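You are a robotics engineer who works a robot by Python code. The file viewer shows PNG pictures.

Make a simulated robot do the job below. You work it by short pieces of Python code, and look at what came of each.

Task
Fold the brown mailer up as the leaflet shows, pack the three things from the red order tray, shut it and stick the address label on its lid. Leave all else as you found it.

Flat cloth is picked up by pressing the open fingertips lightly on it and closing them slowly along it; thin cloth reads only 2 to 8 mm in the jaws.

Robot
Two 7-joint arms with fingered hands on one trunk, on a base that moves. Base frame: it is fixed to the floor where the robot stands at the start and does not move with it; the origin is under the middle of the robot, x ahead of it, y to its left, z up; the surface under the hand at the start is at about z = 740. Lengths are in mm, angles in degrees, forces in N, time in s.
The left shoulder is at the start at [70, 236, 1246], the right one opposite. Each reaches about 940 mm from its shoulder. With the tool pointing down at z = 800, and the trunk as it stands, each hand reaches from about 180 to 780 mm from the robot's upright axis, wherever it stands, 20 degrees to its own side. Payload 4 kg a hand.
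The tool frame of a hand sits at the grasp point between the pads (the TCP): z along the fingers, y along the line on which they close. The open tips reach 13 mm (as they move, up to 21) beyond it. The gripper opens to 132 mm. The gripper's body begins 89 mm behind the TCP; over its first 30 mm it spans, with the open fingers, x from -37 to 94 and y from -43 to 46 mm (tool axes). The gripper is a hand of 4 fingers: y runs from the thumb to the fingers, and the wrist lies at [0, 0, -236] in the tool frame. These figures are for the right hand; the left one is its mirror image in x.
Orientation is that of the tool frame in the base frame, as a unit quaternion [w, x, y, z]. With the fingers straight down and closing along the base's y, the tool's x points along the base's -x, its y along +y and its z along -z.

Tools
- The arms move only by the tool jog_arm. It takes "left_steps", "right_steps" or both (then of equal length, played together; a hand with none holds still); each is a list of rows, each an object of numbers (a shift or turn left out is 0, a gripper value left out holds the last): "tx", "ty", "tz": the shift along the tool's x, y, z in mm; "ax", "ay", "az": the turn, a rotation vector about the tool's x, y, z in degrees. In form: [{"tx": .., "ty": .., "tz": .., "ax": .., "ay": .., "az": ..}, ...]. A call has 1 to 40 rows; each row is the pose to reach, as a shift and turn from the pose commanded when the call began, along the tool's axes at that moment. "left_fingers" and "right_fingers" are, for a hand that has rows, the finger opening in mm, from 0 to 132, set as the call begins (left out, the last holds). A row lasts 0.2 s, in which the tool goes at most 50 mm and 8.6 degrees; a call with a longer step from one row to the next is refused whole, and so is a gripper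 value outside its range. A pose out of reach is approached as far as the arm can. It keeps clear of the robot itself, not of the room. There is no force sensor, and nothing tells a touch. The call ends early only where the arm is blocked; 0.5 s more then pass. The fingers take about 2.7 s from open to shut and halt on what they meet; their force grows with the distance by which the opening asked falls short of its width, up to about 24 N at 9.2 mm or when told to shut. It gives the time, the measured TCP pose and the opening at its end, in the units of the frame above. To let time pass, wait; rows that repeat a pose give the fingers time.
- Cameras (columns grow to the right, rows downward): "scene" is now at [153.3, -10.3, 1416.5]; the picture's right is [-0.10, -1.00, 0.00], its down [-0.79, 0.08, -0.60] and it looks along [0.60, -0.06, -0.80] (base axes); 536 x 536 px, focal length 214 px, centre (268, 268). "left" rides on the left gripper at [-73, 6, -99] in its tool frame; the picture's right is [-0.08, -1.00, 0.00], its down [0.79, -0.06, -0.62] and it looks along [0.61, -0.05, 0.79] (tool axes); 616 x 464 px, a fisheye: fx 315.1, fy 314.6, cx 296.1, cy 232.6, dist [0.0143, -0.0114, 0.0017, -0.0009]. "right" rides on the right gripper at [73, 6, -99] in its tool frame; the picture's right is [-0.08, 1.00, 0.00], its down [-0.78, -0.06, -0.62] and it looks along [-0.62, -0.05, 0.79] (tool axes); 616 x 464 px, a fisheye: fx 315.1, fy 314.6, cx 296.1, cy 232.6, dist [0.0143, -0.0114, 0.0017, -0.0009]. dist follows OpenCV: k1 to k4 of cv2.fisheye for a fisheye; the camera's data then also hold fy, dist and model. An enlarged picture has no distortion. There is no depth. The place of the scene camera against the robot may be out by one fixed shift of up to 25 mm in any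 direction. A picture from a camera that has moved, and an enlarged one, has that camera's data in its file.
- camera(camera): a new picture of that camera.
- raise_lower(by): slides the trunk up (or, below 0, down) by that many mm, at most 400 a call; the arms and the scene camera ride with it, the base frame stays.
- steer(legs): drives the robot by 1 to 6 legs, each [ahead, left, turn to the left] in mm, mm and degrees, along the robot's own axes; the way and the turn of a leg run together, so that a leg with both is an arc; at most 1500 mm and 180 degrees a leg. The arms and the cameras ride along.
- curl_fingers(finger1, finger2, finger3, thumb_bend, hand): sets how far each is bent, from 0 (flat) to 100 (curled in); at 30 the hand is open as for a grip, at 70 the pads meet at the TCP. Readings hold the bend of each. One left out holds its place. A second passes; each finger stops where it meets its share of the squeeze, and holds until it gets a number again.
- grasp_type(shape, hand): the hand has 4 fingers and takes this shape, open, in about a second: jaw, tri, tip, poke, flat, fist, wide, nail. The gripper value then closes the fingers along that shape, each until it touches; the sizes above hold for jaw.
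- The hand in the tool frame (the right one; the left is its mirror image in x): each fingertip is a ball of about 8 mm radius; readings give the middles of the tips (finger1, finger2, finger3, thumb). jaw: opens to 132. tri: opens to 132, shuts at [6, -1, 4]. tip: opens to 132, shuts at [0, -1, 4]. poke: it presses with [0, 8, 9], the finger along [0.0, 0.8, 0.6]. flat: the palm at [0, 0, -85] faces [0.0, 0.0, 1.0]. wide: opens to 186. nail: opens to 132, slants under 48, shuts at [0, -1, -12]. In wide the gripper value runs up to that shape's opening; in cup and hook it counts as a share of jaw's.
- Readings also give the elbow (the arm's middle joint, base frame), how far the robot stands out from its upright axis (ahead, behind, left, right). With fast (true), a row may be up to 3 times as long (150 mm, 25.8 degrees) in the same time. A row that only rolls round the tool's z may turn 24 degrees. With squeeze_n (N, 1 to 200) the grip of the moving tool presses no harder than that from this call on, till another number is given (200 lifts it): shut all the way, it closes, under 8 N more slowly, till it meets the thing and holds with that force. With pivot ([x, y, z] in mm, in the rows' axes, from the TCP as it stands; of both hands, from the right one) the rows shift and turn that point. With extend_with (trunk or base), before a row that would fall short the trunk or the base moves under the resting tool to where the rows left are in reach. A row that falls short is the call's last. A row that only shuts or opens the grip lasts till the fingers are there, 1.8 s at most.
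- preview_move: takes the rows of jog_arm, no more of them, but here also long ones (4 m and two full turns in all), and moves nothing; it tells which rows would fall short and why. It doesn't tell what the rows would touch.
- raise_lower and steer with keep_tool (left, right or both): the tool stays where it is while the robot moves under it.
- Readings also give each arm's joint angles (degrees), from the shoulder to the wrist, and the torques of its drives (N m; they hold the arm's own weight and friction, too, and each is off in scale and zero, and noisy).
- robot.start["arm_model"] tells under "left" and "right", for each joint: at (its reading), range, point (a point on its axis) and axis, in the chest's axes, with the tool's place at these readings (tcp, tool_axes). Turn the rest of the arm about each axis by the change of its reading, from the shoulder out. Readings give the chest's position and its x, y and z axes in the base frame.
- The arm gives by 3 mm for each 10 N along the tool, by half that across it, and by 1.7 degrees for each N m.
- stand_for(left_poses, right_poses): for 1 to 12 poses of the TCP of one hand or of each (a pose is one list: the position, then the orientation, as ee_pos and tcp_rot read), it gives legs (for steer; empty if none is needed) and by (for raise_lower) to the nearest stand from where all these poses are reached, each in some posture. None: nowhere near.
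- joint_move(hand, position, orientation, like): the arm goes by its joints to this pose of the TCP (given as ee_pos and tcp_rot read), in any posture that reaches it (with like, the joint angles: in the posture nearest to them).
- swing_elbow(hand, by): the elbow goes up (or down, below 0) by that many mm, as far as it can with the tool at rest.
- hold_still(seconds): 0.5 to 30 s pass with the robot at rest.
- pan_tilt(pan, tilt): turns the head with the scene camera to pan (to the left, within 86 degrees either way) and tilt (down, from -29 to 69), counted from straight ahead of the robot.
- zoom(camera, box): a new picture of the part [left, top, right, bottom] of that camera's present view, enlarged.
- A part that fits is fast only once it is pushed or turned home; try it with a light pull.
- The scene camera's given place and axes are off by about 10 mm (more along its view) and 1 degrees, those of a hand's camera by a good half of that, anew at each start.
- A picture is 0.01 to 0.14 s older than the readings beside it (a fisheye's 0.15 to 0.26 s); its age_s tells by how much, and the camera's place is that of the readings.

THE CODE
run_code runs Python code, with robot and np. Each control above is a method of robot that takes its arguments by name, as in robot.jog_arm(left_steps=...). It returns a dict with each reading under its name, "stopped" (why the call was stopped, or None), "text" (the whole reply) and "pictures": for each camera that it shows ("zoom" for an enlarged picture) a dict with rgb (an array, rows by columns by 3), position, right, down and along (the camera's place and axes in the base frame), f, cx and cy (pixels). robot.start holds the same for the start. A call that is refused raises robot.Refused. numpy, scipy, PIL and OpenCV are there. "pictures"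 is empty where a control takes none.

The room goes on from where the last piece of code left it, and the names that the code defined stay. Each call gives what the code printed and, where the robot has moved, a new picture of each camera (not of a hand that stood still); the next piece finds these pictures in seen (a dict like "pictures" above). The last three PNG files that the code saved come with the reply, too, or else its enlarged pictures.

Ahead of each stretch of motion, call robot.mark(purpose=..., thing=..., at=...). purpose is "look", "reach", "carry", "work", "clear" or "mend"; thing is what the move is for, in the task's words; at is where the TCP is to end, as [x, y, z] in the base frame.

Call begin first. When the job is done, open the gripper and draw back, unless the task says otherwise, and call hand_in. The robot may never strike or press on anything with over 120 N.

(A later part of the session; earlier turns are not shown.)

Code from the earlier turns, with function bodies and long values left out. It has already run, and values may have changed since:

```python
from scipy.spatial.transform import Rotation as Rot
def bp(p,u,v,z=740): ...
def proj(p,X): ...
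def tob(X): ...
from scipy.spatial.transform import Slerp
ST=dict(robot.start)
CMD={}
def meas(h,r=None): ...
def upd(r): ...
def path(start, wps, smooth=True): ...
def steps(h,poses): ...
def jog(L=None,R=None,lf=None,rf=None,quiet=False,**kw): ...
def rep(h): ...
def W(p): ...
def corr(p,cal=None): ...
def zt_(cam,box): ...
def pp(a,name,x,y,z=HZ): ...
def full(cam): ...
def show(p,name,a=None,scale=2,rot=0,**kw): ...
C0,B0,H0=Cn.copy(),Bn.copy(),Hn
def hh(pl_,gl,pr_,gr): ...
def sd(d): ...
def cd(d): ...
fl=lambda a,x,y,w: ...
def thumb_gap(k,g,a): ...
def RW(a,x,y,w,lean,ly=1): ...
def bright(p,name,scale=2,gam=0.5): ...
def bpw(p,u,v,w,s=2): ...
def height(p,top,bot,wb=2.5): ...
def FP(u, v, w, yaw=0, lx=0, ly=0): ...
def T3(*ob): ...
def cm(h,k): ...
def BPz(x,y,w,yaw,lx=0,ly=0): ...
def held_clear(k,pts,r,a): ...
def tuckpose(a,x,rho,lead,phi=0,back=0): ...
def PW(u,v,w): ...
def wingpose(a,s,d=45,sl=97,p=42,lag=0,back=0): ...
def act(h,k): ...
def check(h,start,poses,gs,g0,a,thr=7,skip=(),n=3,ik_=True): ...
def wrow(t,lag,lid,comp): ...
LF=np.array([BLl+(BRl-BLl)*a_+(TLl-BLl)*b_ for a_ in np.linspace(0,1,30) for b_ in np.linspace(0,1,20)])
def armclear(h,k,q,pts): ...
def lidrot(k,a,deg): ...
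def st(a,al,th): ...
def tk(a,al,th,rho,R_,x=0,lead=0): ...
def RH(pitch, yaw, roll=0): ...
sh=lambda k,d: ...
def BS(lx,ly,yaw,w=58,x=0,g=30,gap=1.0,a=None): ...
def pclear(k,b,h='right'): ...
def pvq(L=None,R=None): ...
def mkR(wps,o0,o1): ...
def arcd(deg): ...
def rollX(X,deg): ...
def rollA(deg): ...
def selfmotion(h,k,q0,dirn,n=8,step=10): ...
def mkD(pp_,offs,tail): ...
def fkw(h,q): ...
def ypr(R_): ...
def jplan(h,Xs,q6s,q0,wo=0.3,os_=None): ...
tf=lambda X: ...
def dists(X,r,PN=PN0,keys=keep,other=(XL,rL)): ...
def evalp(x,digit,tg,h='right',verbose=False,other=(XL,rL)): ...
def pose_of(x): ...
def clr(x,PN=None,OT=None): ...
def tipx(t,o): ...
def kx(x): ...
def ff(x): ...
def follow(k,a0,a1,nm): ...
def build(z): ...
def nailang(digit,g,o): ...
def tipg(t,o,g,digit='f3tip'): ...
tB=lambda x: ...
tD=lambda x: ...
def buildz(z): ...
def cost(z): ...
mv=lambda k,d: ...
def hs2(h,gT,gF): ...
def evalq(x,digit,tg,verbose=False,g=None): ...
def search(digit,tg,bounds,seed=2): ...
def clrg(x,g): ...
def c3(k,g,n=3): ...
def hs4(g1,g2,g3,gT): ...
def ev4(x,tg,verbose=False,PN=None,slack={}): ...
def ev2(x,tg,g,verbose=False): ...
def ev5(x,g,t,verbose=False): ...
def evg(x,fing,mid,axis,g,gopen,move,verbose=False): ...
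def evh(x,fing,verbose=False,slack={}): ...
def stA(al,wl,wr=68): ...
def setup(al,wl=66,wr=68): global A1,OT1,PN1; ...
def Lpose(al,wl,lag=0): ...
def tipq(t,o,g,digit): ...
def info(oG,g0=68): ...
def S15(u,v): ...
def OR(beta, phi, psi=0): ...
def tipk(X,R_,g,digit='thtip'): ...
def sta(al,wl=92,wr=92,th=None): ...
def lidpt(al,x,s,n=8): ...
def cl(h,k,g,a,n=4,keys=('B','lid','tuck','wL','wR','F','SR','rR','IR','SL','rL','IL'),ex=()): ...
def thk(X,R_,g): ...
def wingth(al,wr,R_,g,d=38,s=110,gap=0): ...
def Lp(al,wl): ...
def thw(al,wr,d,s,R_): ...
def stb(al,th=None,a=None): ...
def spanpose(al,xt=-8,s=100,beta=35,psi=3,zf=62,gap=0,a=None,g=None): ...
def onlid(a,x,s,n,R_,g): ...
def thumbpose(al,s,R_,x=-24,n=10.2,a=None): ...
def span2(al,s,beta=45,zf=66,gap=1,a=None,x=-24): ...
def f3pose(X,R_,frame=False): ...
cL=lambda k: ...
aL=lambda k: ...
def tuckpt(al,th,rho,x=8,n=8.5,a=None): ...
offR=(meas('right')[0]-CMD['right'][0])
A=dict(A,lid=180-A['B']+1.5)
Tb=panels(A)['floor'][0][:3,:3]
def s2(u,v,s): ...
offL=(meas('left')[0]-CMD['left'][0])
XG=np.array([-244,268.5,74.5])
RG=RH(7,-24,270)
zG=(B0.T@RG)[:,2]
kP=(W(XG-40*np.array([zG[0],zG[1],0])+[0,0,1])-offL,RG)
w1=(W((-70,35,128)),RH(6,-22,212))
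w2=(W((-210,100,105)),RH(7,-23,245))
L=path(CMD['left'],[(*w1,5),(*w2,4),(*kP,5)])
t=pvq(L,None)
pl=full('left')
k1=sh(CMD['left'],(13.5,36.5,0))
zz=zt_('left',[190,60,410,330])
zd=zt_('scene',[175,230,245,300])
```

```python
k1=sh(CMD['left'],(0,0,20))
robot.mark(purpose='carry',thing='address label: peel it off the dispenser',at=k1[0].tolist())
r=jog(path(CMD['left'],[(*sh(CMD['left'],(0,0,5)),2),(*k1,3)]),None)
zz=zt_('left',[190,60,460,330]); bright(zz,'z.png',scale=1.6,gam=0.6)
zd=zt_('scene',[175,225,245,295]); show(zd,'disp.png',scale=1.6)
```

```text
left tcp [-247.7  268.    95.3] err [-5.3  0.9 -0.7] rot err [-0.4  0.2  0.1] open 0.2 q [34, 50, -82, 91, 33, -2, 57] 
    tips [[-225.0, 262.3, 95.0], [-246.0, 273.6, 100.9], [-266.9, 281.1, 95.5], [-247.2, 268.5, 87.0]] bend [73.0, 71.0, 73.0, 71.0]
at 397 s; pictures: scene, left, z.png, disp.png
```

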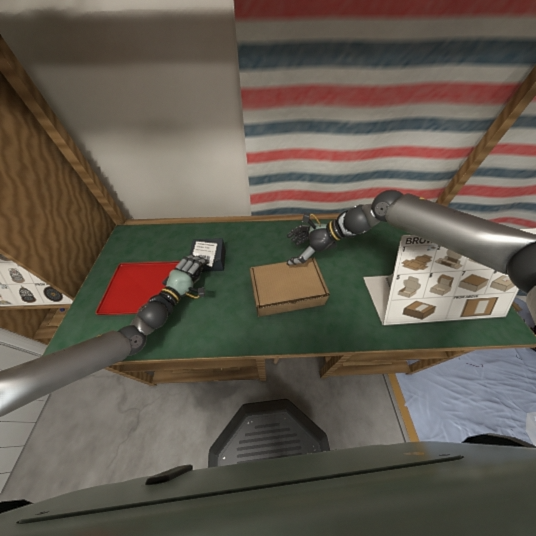

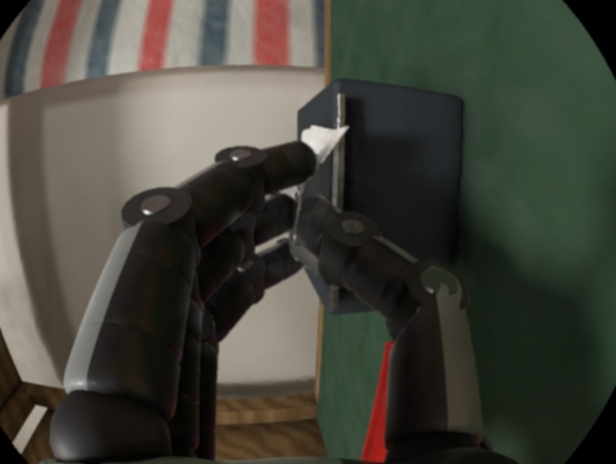

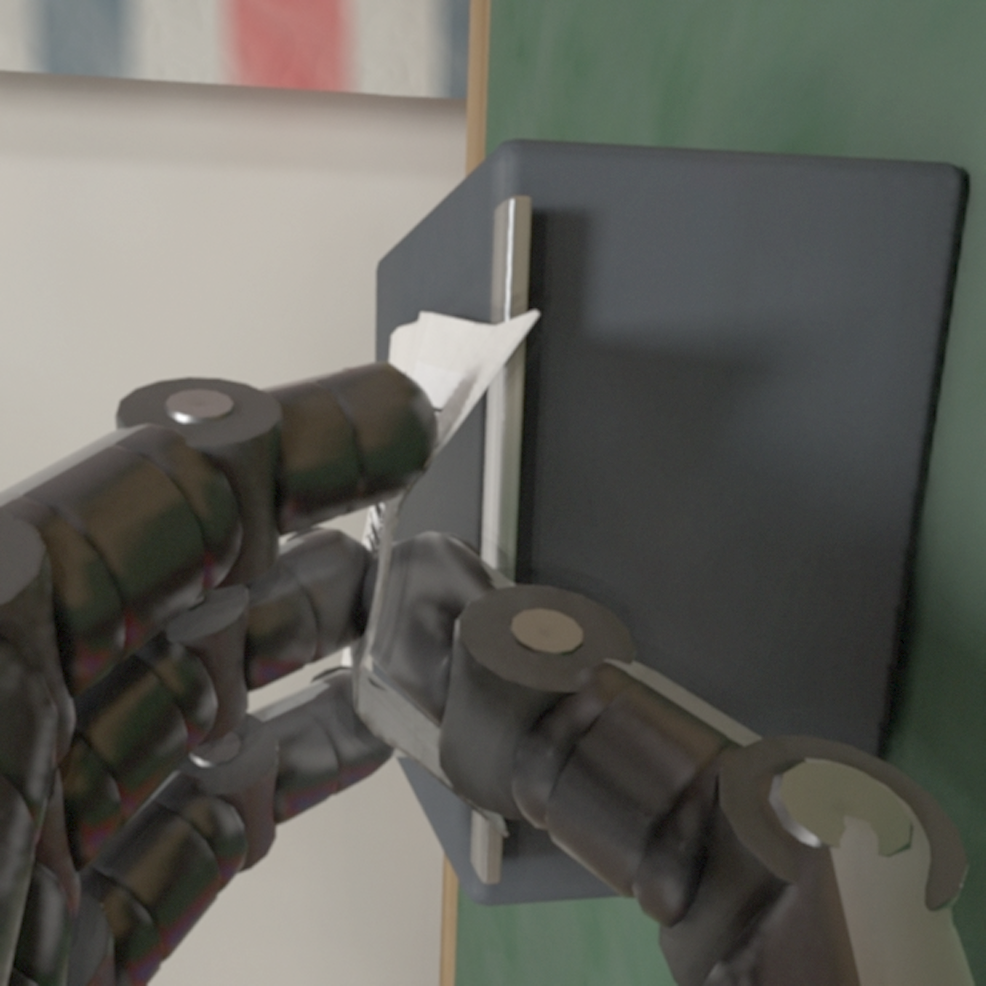

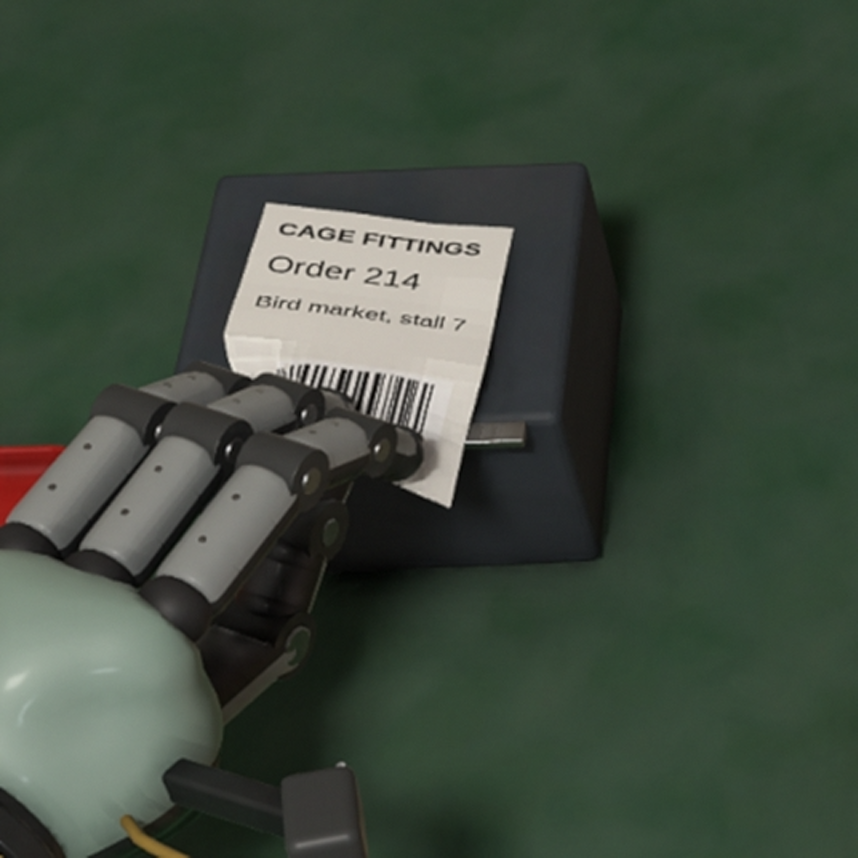

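```python
robot.mark(purpose='carry',thing='address label: ease the outer fingers so it stays flat',at=CMD['left'][0].tolist())
r=upd(robot.curl_fingers(finger1=70,finger3=70,hand='left')); print(r['text'][:300]); rep('left')
zz=zt_('left',[190,60,460,330]); bright(zz,'z.png',scale=1.6,gam=0.6)
zd=zt_('scene',[175,225,245,295]); show(zd,'disp.png',scale=1.6)
zr=zt_('right',[180,0,380,120]); bright(zr,'zr.png',scale=1.3,gam=0.6)
```

```text
clock: 397.8
left_ee_pos: [654.7, 121.6, 836.3]
left_tcp_rot: [0.478, 0.544, 0.518, 0.455]
left_gripper_width: 11.5
left_shape: fingers
left_bend: [70.0, 71.0, 71.0, 71.0]
left_fingertips: [[-23.2, 6.1, 5.9], [0.7, 6.3, 5.1], [23.4, 6.7, 4.8], [-0.9, -7.0, 1.9]]
left_joint angles: [33.9, 50.4, -81.9
left tcp [-247.7  267.9   95.1] err [-5.2  0.7 -0.9] rot err [-0.4  0.2  0.1] open 11.5 q [34, 50, -82, 91, 33, -2, 57] 
    tips [[-223.8, 264.5, 100.4], [-246.0, 273.5, 100.7], [-266.8, 282.5, 101.1], [-246.5, 268.4, 87.9]] bend [70.0, 71.0, 71.0, 71.0]
at 398 s; pictures: scene, left, z.png, disp.png, zr.png
```

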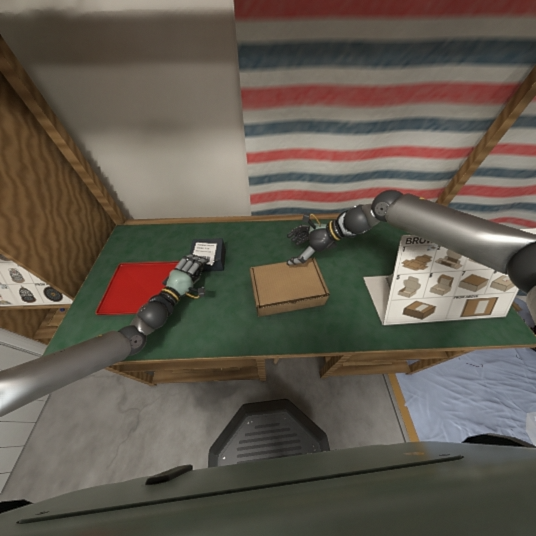

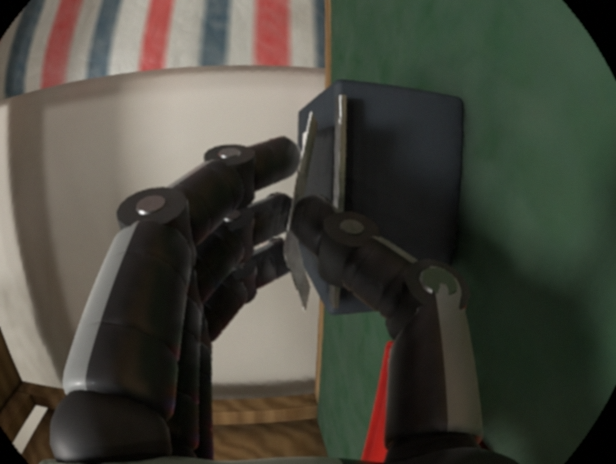

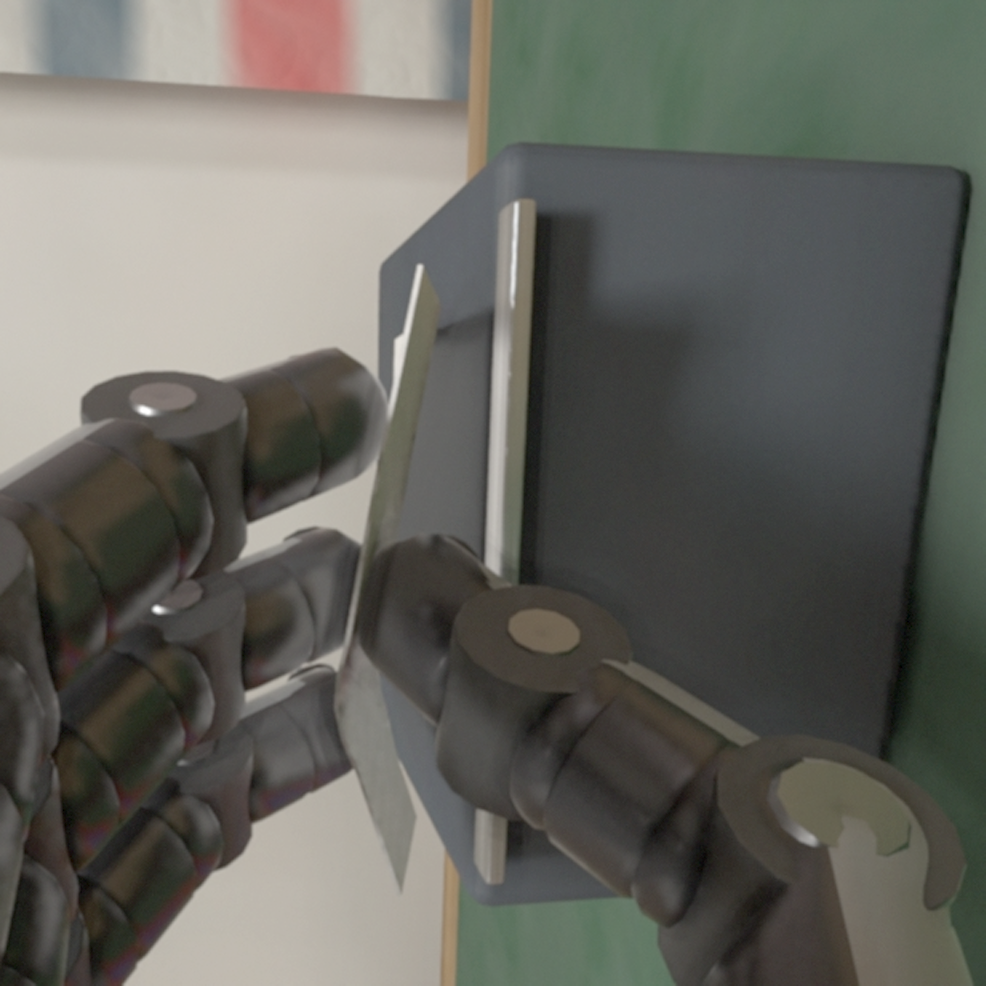

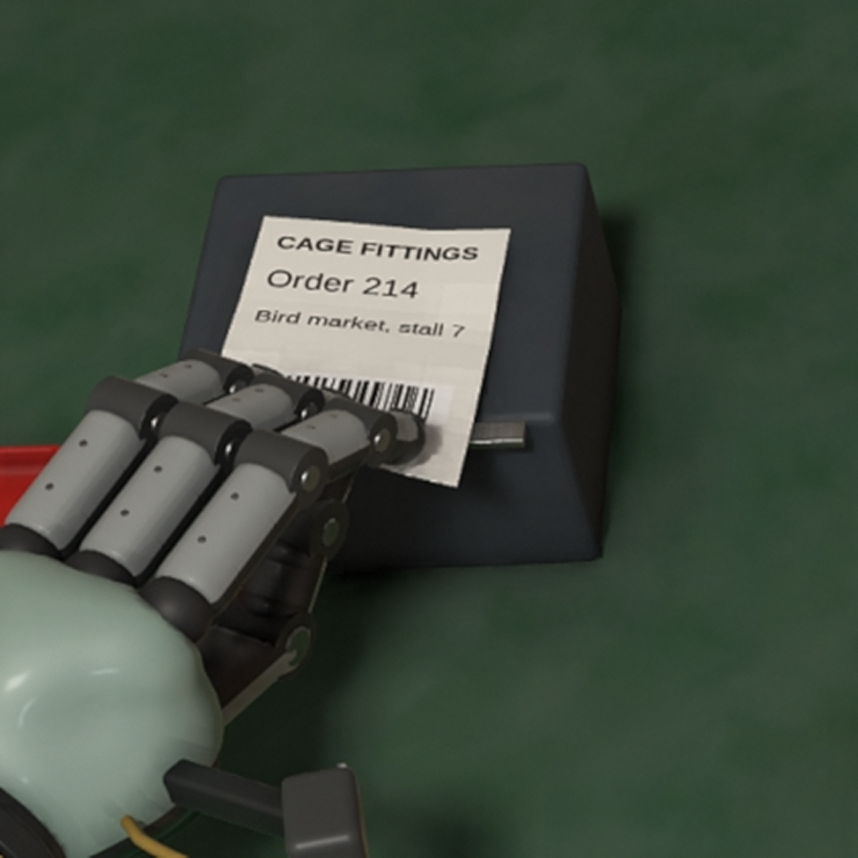

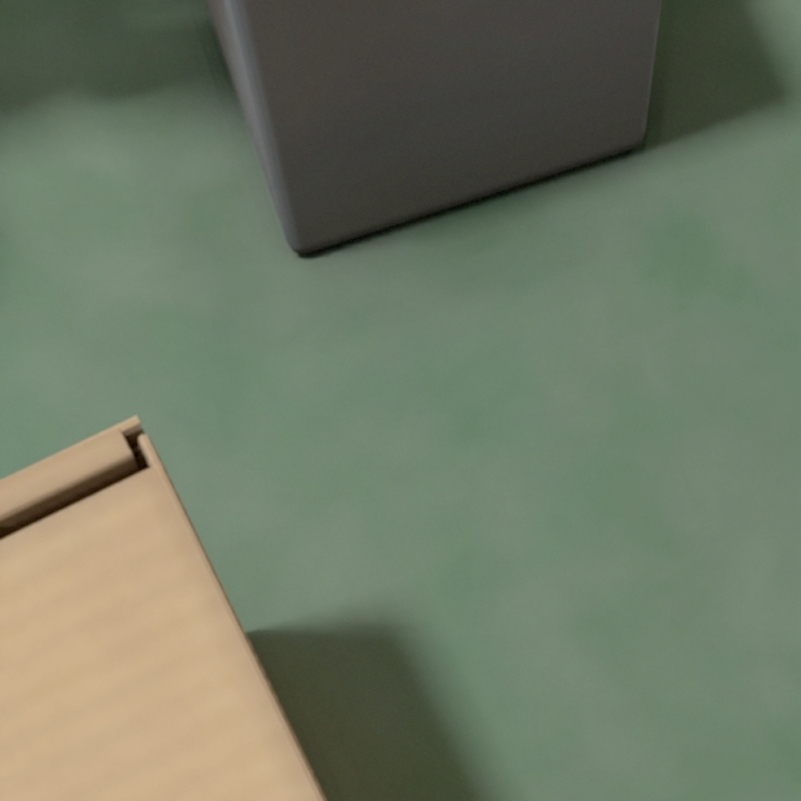

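```python
k1=sh(CMD['left'],(8,-8,40)); k2=(sh(CMD['left'],(75,-60,68))[0],RH(7,-21,270))
L=path(CMD['left'],[(*k1,3),(*k2,4)])
robot.mark(purpose='carry',thing='address label',at=k2[0].tolist())
r=jog(L,None)
pl=full('left'); show(pl,'l.png',scale=2)
zd=zt_('scene',[190,215,270,295]); show(zd,'disp.png',scale=2)
pr=full('right'); show(pr,'r.png',scale=1.5)
```

```text
left tcp [-171.5  208.2  163.6] err [-4.1  1.1 -0.4] rot err [ 0.   0.2 -0.2] open 11.4 q [32, 51, -84, 113, 41, -20, 43] 
    tips [[-147.5, 206.0, 168.9], [-170.0, 213.9, 169.2], [-191.3, 221.9, 169.7], [-170.3, 208.9, 156.4]] bend [71.0, 71.0, 70.0, 71.0]
at 400 s; pictures: scene, left, l.png, disp.png, r.png
```

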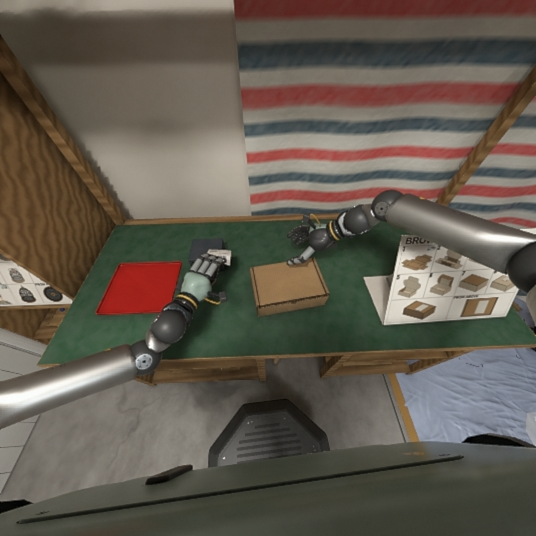

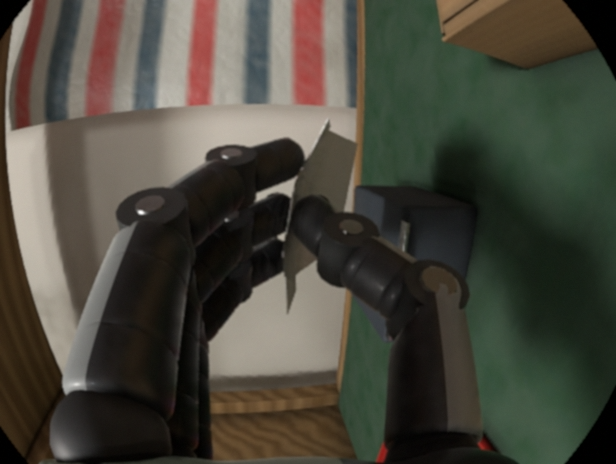

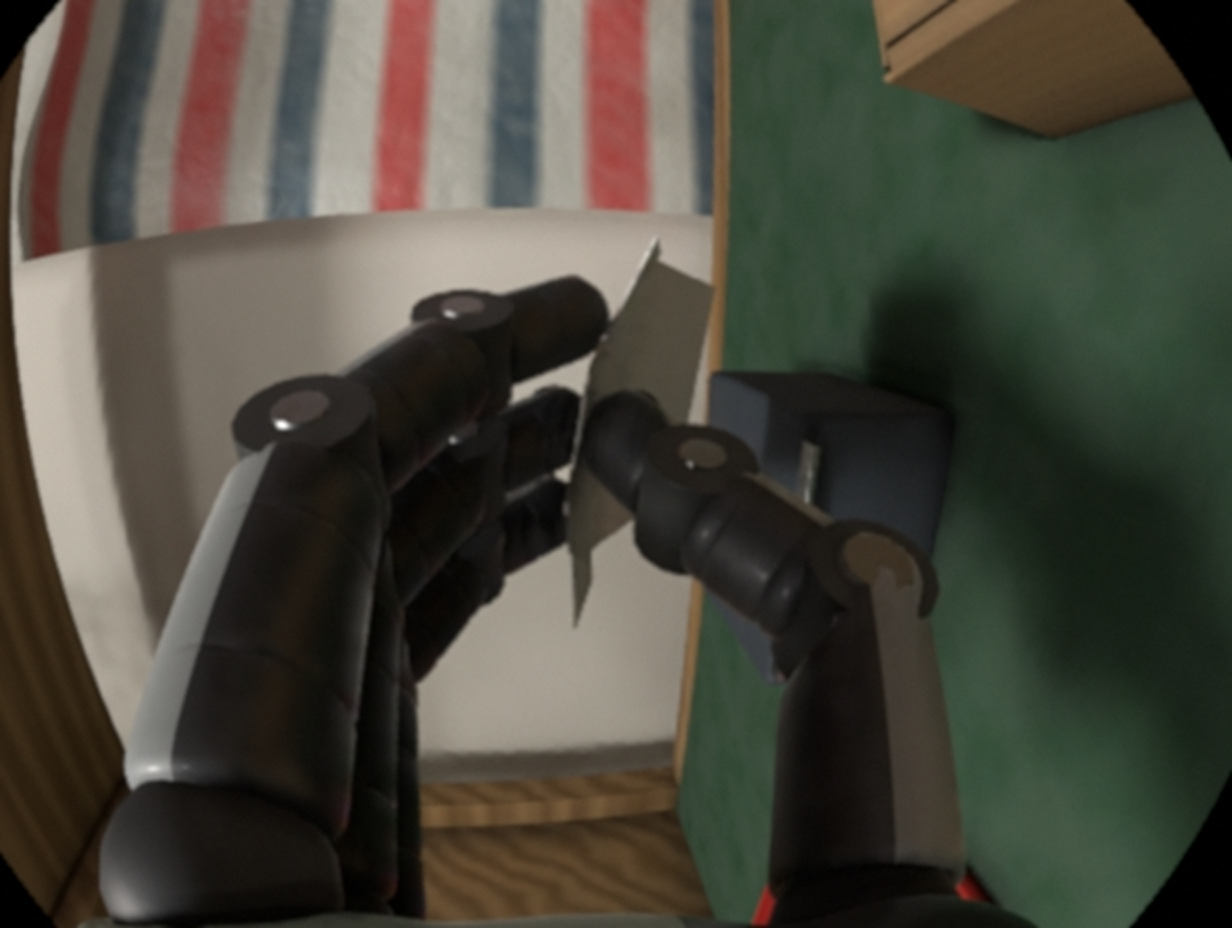

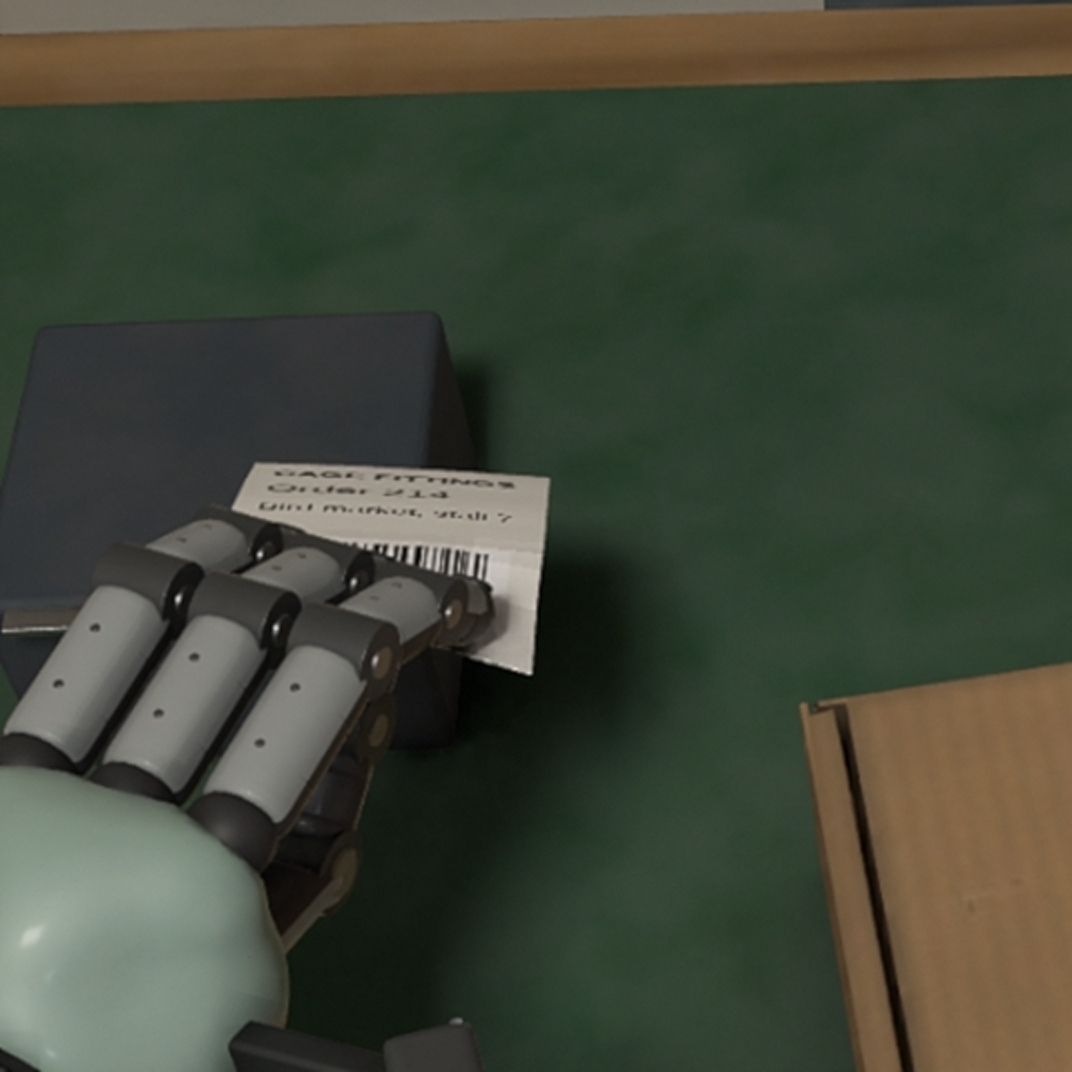

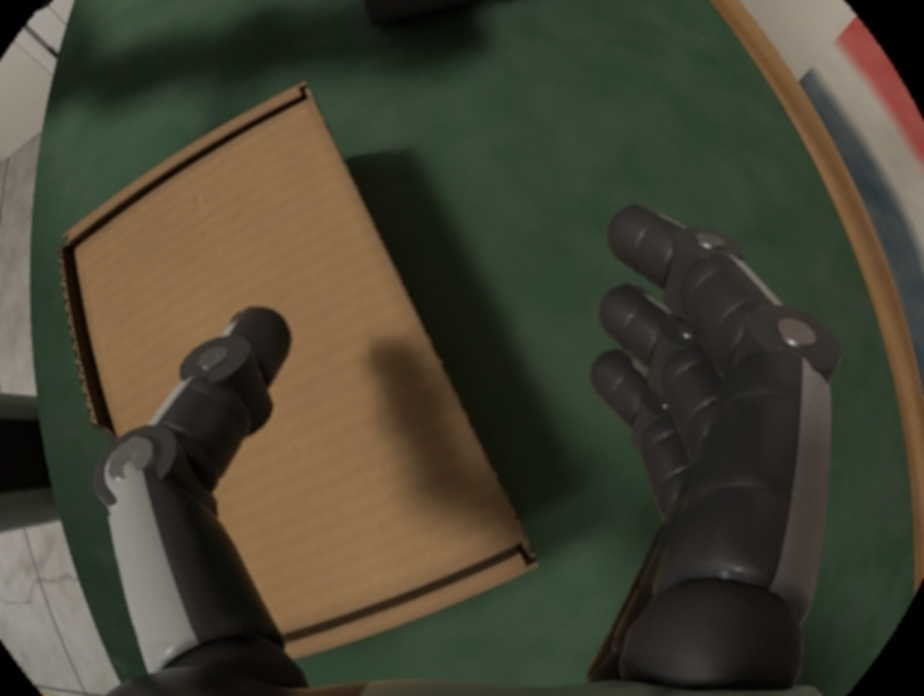

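```python
BR,e1=T3((zd,549,478),(pl,712,288)); FR,e2=T3((zd,532,673),(pl,657,240)); print('BR',BR,e1,'FR',FR,e2,np.linalg.norm(np.array(BR)-FR))
for w in range(96,132,6):
    X=bpw(zd,256,464,w); c=(proj(corr(pl),W(X))[0]+.5)*2-.5; print(w,X.round(1),round(np.linalg.norm(X-BR),1),c.round())
q=corr(pl); o=tob(q['position']); d=tob(bp(q,(576+.5)/2-.5,(626+.5)/2-.5,C0[2]+160))-o; d/=np.linalg.norm(d)
for t in (130,140,150,160): X=o+d*t; print(t,X.round(1),round(np.linalg.norm(X-FR),1))
zz=zt_('left',[250,100,400,330]); bright(zz,'z.png',scale=1.6,gam=0.6)
```

```text
BR [-140.8, 299.4, 110.7] [0.0, 0.0] FR [-132.1, 200.0, 155.0] [0.2, 0.2] 109.17206602423532
96 [-224.2  321.2   96. ] 87.4 [717. 497.]
102 [-222.1  315.8  102. ] 83.4 [707. 498.]
108 [-220.1  310.4  108. ] 80.1 [697. 498.]
114 [-218.1  304.9  114. ] 77.5 [687. 498.]
120 [-216.   299.5  120. ] 75.8 [675. 499.]
126 [-214.   294.1  126. ] 75.0 [663. 499.]
130 [-207.4  203.3  167.7] 76.4
140 [-212.6  211.8  166.6] 82.2
150 [-217.8  220.3  165.6] 88.7
160 [-223.1  228.7  164.5] 95.9
at 400 s; pictures: z.png
```

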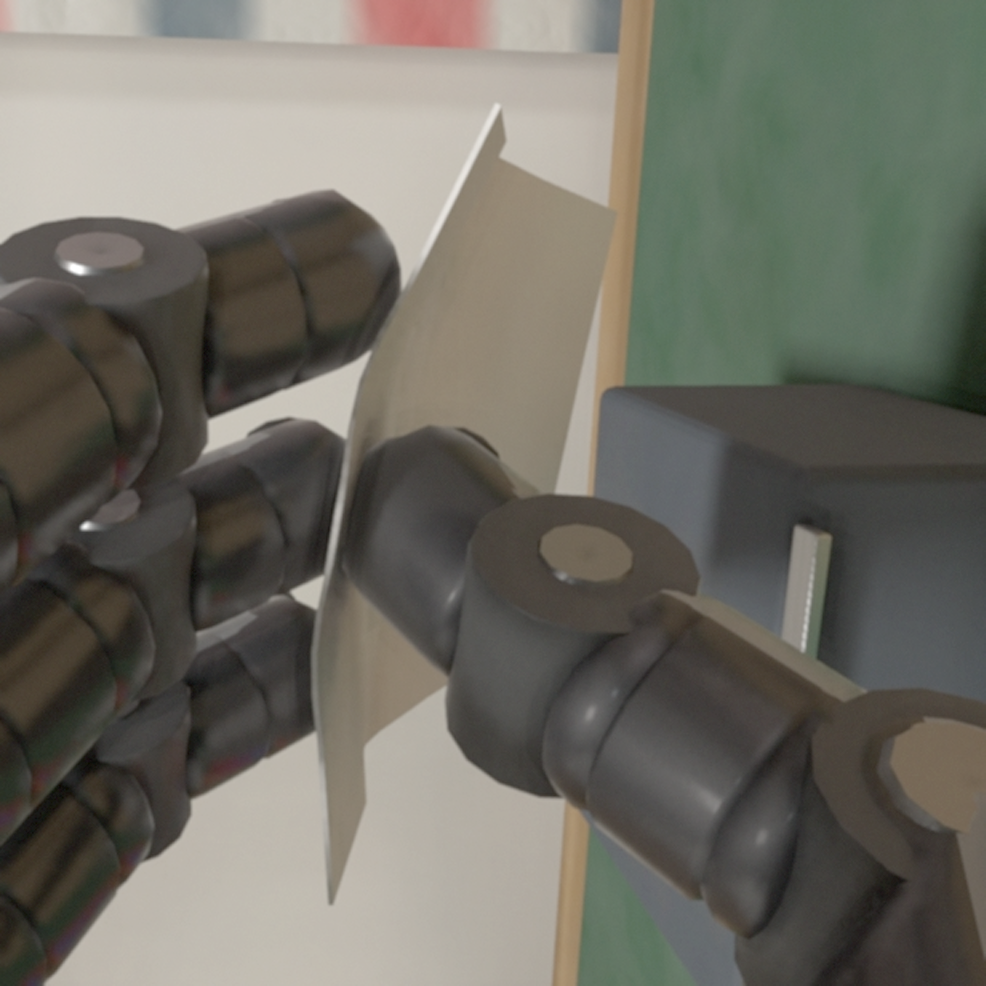

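```python
BLp=np.array([-216,299.5,120.]); FLp=np.array([-207.2,203,167.5]); BRp=np.array(BR); FRp=np.array(FR)
def lab_target(BL,BR,FL,FR,hgt,dy=0):
    Cb=(BL+BR)/2; Cf=(FL+FR)/2; ch=Cb-Cf; sl=np.degrees(np.arcsin(-ch[2]/np.linalg.norm(ch)))
    Rr,_=Rot.align_vectors(np.array([Tb@[1,0,0],Tb@[0,cd(sl),-sd(sl)]]),np.array([(BR-BL)/np.linalg.norm(BR-BL),ch/np.linalg.norm(ch)]))
    M=Rr.as_matrix(); Ct=fl(A,20.6,57.5+dy,0); Ct[2]=pp(A,'lid',20.6,151+20,0)[2]+hgt
    P,R_=meas('left'); Pn=W(Ct+M@(tob(P)-Cb)); return (Pn-(P-CMD['left'][0]),B0@M@B0.T@CMD['left'][1]),Rr.as_rotvec(degrees=True)
kH,rv=lab_target(BLp,BRp,FLp,FRp,14); print(rv.round(1),tf(tob(kH[0])),ypr(kH[1]),'lid top',pp(A,'lid',20.6,151+20,0)[2].round(1),pp(A,'lid',20.6,151+135,0)[2].round(1))
w1=(W((-50,150,160)),Slerp([0,1],Rot.from_matrix(np.array([CMD['left'][1],kH[1]])))([0.6]).as_matrix()[0])
L=path(CMD['left'],[(*w1,5),(*kH,7)])
kLow=(kH[0]+B0@Tb@np.array([0,-4,-25.]),B0@Tb@Rot.from_euler('x',-16,degrees=True).as_matrix()@Tb.T@B0.T@kH[1])
offL=(meas('left')[0]-CMD['left'][0]); print(cl('left',aL(kLow),0,A,3),ypr(kLow[1]))
print(pvq(L+[kLow],None),steps('left',L))
RV=OR(0,-1.5,0); qr=ST['right_joint angles']
for X in [(20,85,135),(20,36,82),(12,-58,80),(30,-58,80)]:
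    k=(W(fl(A,*X)),RV); qr,c1,c2,el,wr=armclear('right',k,qr,LF); print(np.round(qr).astype(int).tolist(),c1,c2,el)
print(pvq(None,[(W(fl(A,*X)),RV) for X in [(20,85,135),(20,36,82),(12,-58,80),(30,-58,80)]]))
print(hh(aL(kLow),0,(W(fl(A,20.6,37,90)),RV),6))
```

```text
[ 0.9 -7.4  7.7] [ 24.  -35.8 139.9] (4, -14, -97) lid top 77.8 74.7
[(4, 'F', 'th1'), (8, 'lid', 'th1'), (10, 'tuck', 'th1')] (19, -15, -103)
every row is in reach (np.float64(29.5), np.float64(1.3))
[96, 15, -116, 67, -69, 14, 139] 224 244 [244.  61. 532.]
[90, 21, -112, 78, -68, 3, 144] 184 230 [280.  56. 496.]
[91, 28, -113, 102, -67, -5, 158] 188 221 [324.  44. 502.]
[91, 31, -113, 102, -67, -5, 156] 178 203 [339.  38. 502.]
every row is in reach
('f20', 'th2', 7)
at 400 s; pictures: scene
```

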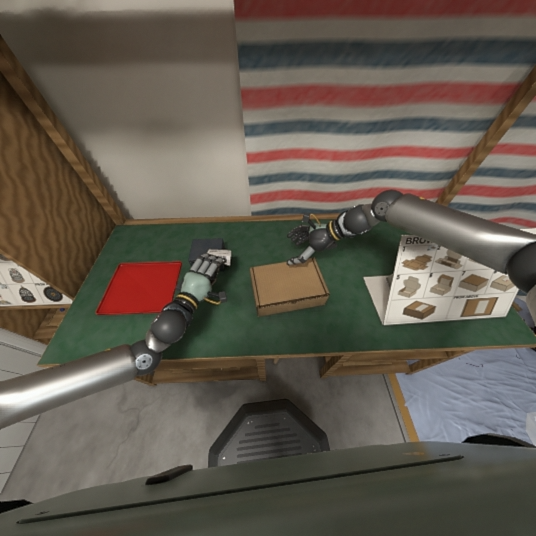

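```python
kS=(W(fl(A,20.6,80,128))-offR,OR(0,8,0))
R=path(CMD['right'],[(*kS,9)]); R+=[R[-1]]*3
print(steps('right',R),[hh(aL(l_),0,r_,max(6,86-10*i))[2] for i,(l_,r_) in enumerate(zip(L,R))],min(cl('right',r_,max(6,86-8*i),A,1) for i,r_ in enumerate(R)))
t=pvq(L,R); print(t); assert 'every row' in t
robot.mark(purpose='carry',thing='address label: over its place on the lid',at=L[-1][0].tolist())
r=jog(L,R,rf=5)
pl=full('left'); show(pl,'l.png',scale=2)
zd=zt_('scene',[255,245,325,315]); show(zd,'disp.png',scale=2)
pr=full('right'); show(pr,'r.png',scale=2)
```

```text
(np.float64(1.5), np.float64(5.8)) [177, 159, 144, 129, 117, 106, 94, 84, 77, 71, 63, 55] [(34, 'lid', 'f1tip')]
every row is in reach
left tcp [ 78.5 156.2 138.1] err [-4.7  1.2 -2.1] rot err [-0.2  0.2  0. ] open 11.4 q [20, 6, -87, 92, 66, -21, 17] 
    tips [[101.7, 157.1, 146.4], [78.4, 161.9, 143.9], [56.4, 166.9, 141.7], [80.4, 157.1, 131.1]] bend [71.0, 71.0, 70.0, 71.0]
right tcp [ 63.7 270.1 127.2] err [-2.6  0.7  1.9] rot err [ 0.3 -0.4  0. ] open 4.7 q [94, 6, -119, 50, -76, 26, 130] 
    tips [[39.8, 276.5, 121.3], [62.5, 278.4, 121.1], [84.6, 283.1, 120.8], [65.5, 257.7, 124.5]] bend [69.0, 69.0, 69.0, 69.0]
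at 403 s; pictures: scene, right, left, l.png, disp.png, r.png
```

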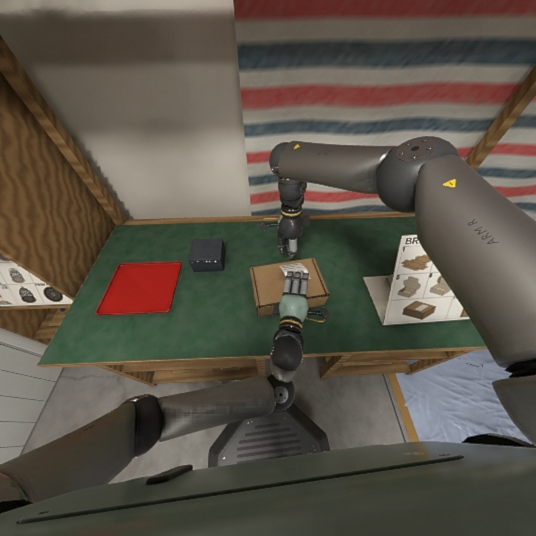

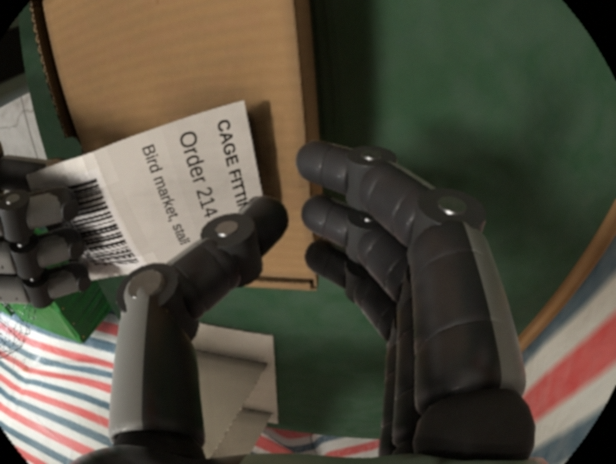

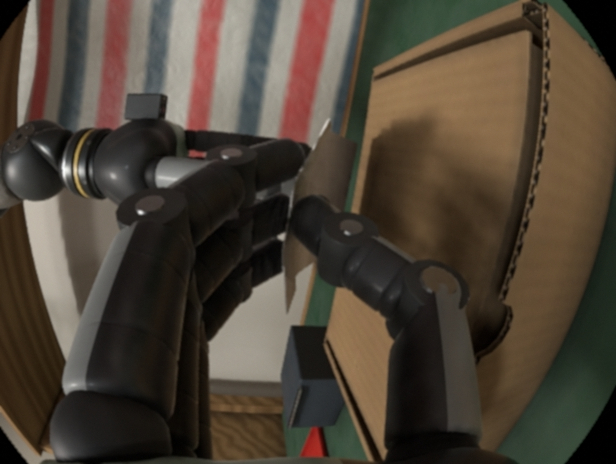

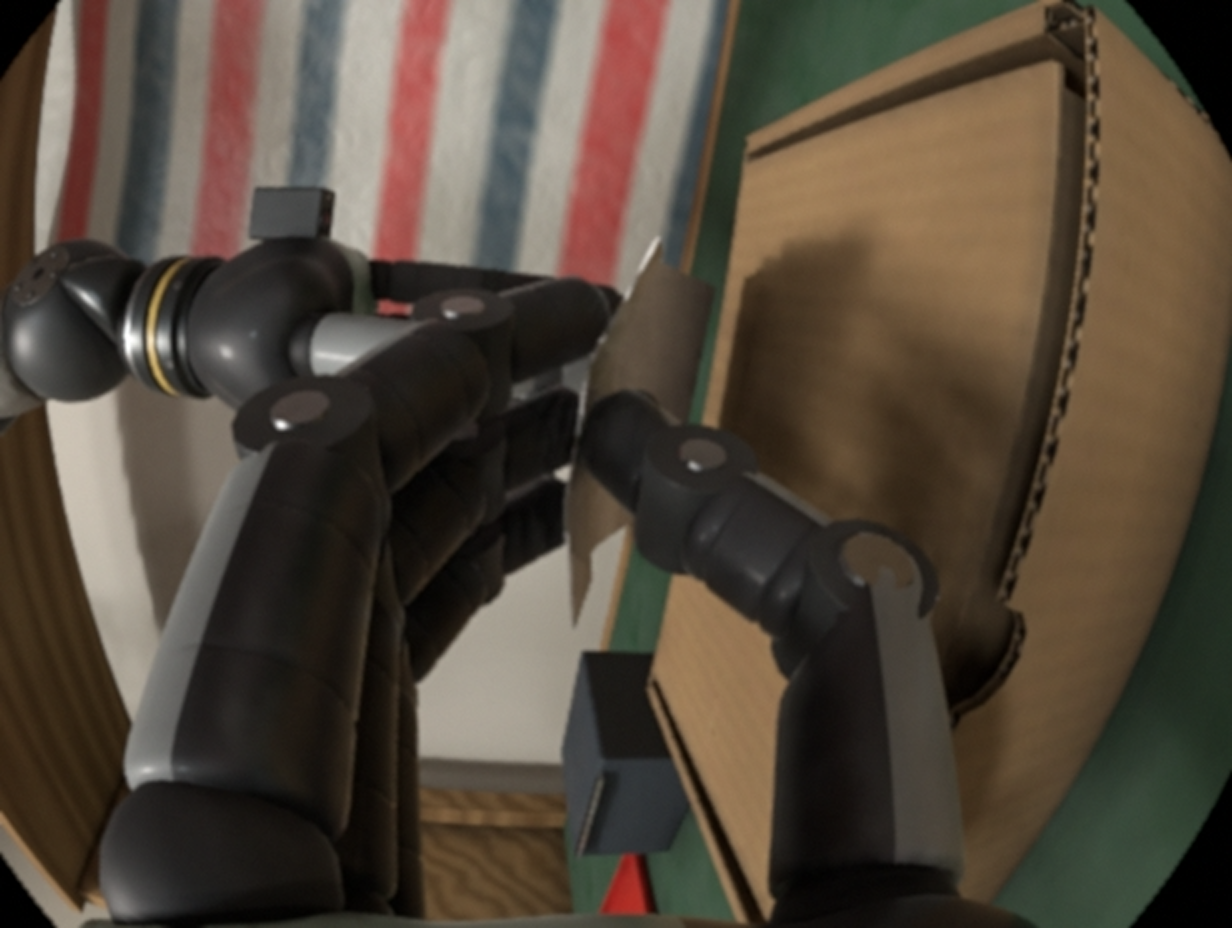

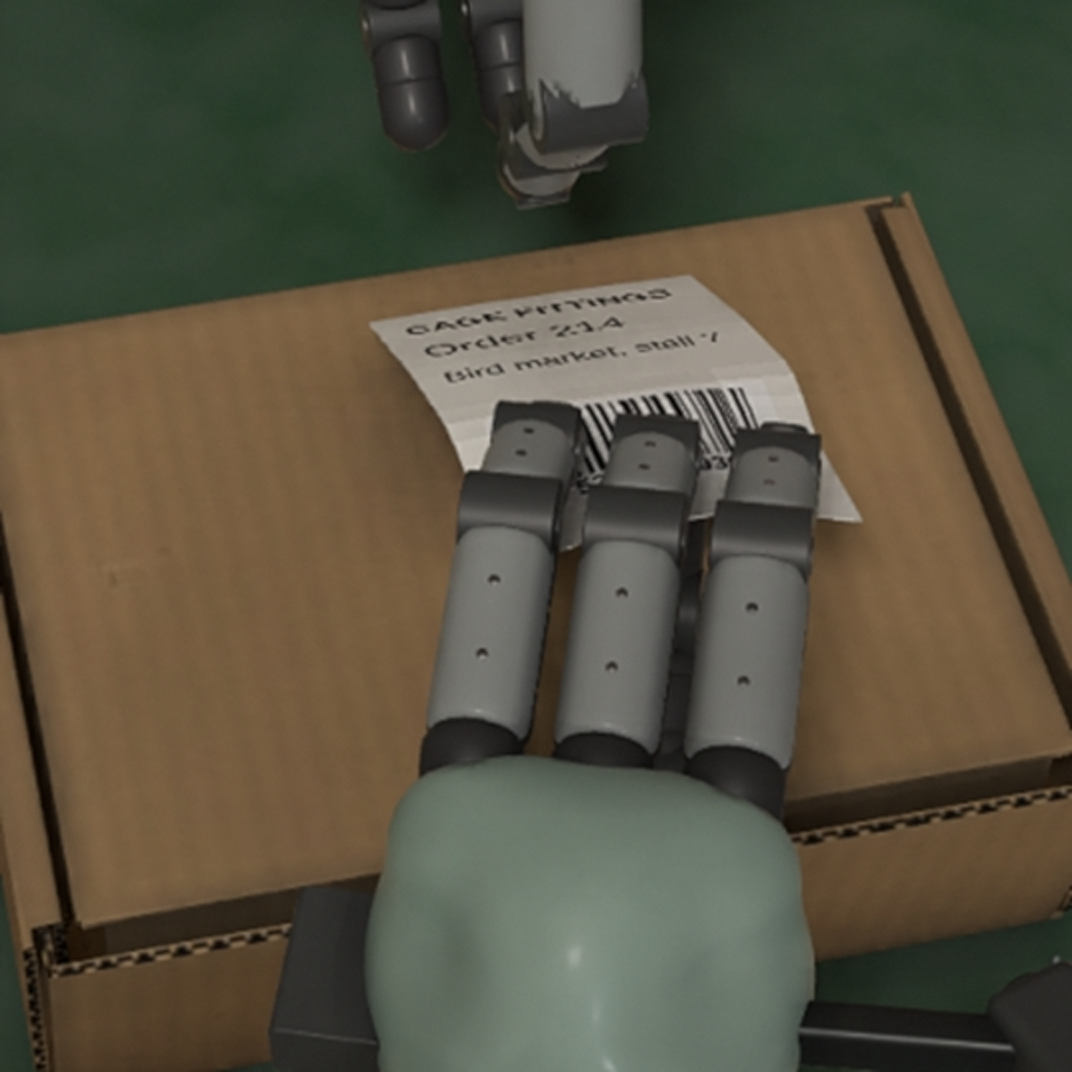

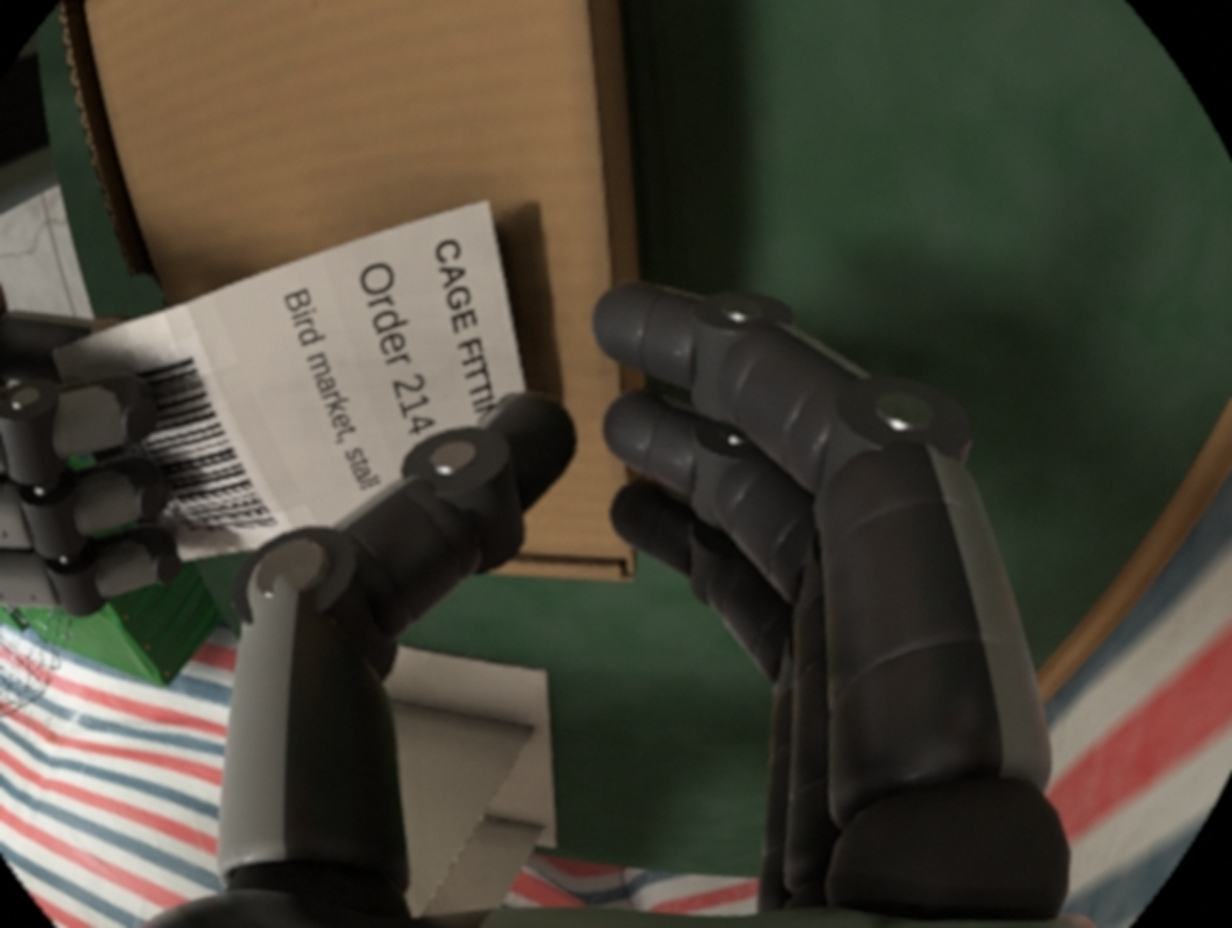

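```python
BL,e0=T3((zd,370,323),(pr,488,201)); BR,e1=T3((zd,689,276),(pl,713,288)); FR,e2=T3((zd,861,520),(pl,659,239)); FL,e3=T3((pl,577,626),(pr,54,350))
for n_,X,e in (('BL',BL,e0),('BR',BR,e1),('FR',FR,e2),('FL',FL,e3)): print(n_,tf(np.array(X)),e)
print('lid pts: rear R',tf(np.array(T3((zd,868,207),(pl,748,160),(pr,622,562))[0])),'front R',tf(np.array(T3((zd,1069,753),(pl,1056,63))[0])))
print('hinge by right cam',tf(bpw(pr,586,10,77.5)),tf(bpw(pr,610,280,77.5)),'scene',tf(bpw(zd,10,335,77.5)),tf(bpw(zd,600,243,77.5)))
```

```text
BL [-18.9  55.4  90.1] [0.4, 0.4]
BR [56.3 54.  91.6] [0.6, 0.6]
FR [ 58.8 -45.  135.5] [0.3, 0.3]
FL [-14.8 -44.5 139.8] [1.2, 1.2]
lid pts: rear R [108.7  76.8  77.4] front R [102.8 -76.1  80.9]
hinge by right cam [-60.5  79.3  77.2] [ 6.5 79.7 77.2] scene [-98.6  77.4  77.2] [42.4 77.8 77.2]
at 403 s; pictures: none, as the robot has not moved
```

```python
def rotb(k,rv): return k[0],B0@Tb@Rot.from_rotvec(rv,degrees=True).as_matrix()@Tb.T@B0.T@k[1]
k0=CMD['left']; k1=rotb(mv(k0,(2,3.5,-7)),[0,0.6,0.3]); k2=rotb(mv(k0,(2,3.5,-13.5)),[0,0.8,0.3]); k3=rotb(mv(k2,(0,-6.5,-11.5)),[-15,0,0])
offL=(meas('left')[0]-CMD['left'][0]); print(cl('left',aL(k3),0,A,3))
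L=path(k0,[(*k1,2),(*k2,2),(*k3,5)])
robot.mark(purpose='carry',thing='address label: lay it on the lid',at=L[-1][0].tolist())
r=jog(L,None)
pl=full('left'); show(pl,'l.png',scale=2)
zd=zt_('scene',[255,245,325,315]); show(zd,'disp.png',scale=2)
pr=full('right'); show(pr,'r.png',scale=2)
```

```text
[(2, 'F', 'th1'), (6, 'lid', 'th1'), (7, 'tuck', 'th1')]
left tcp [ 80.8 155.  114. ] err [-4.7  2.8 -1.2] rot err [0.1 0.2 0.1] open 11.4 q [18, 6, -82, 96, 61, -36, 18] 
    tips [[103.9, 158.2, 122.3], [80.6, 162.0, 118.2], [58.6, 166.1, 114.3], [83.0, 154.2, 107.1]] bend [71.0, 71.0, 70.0, 71.0]
at 406 s; pictures: scene, left, l.png, disp.png, r.png
```

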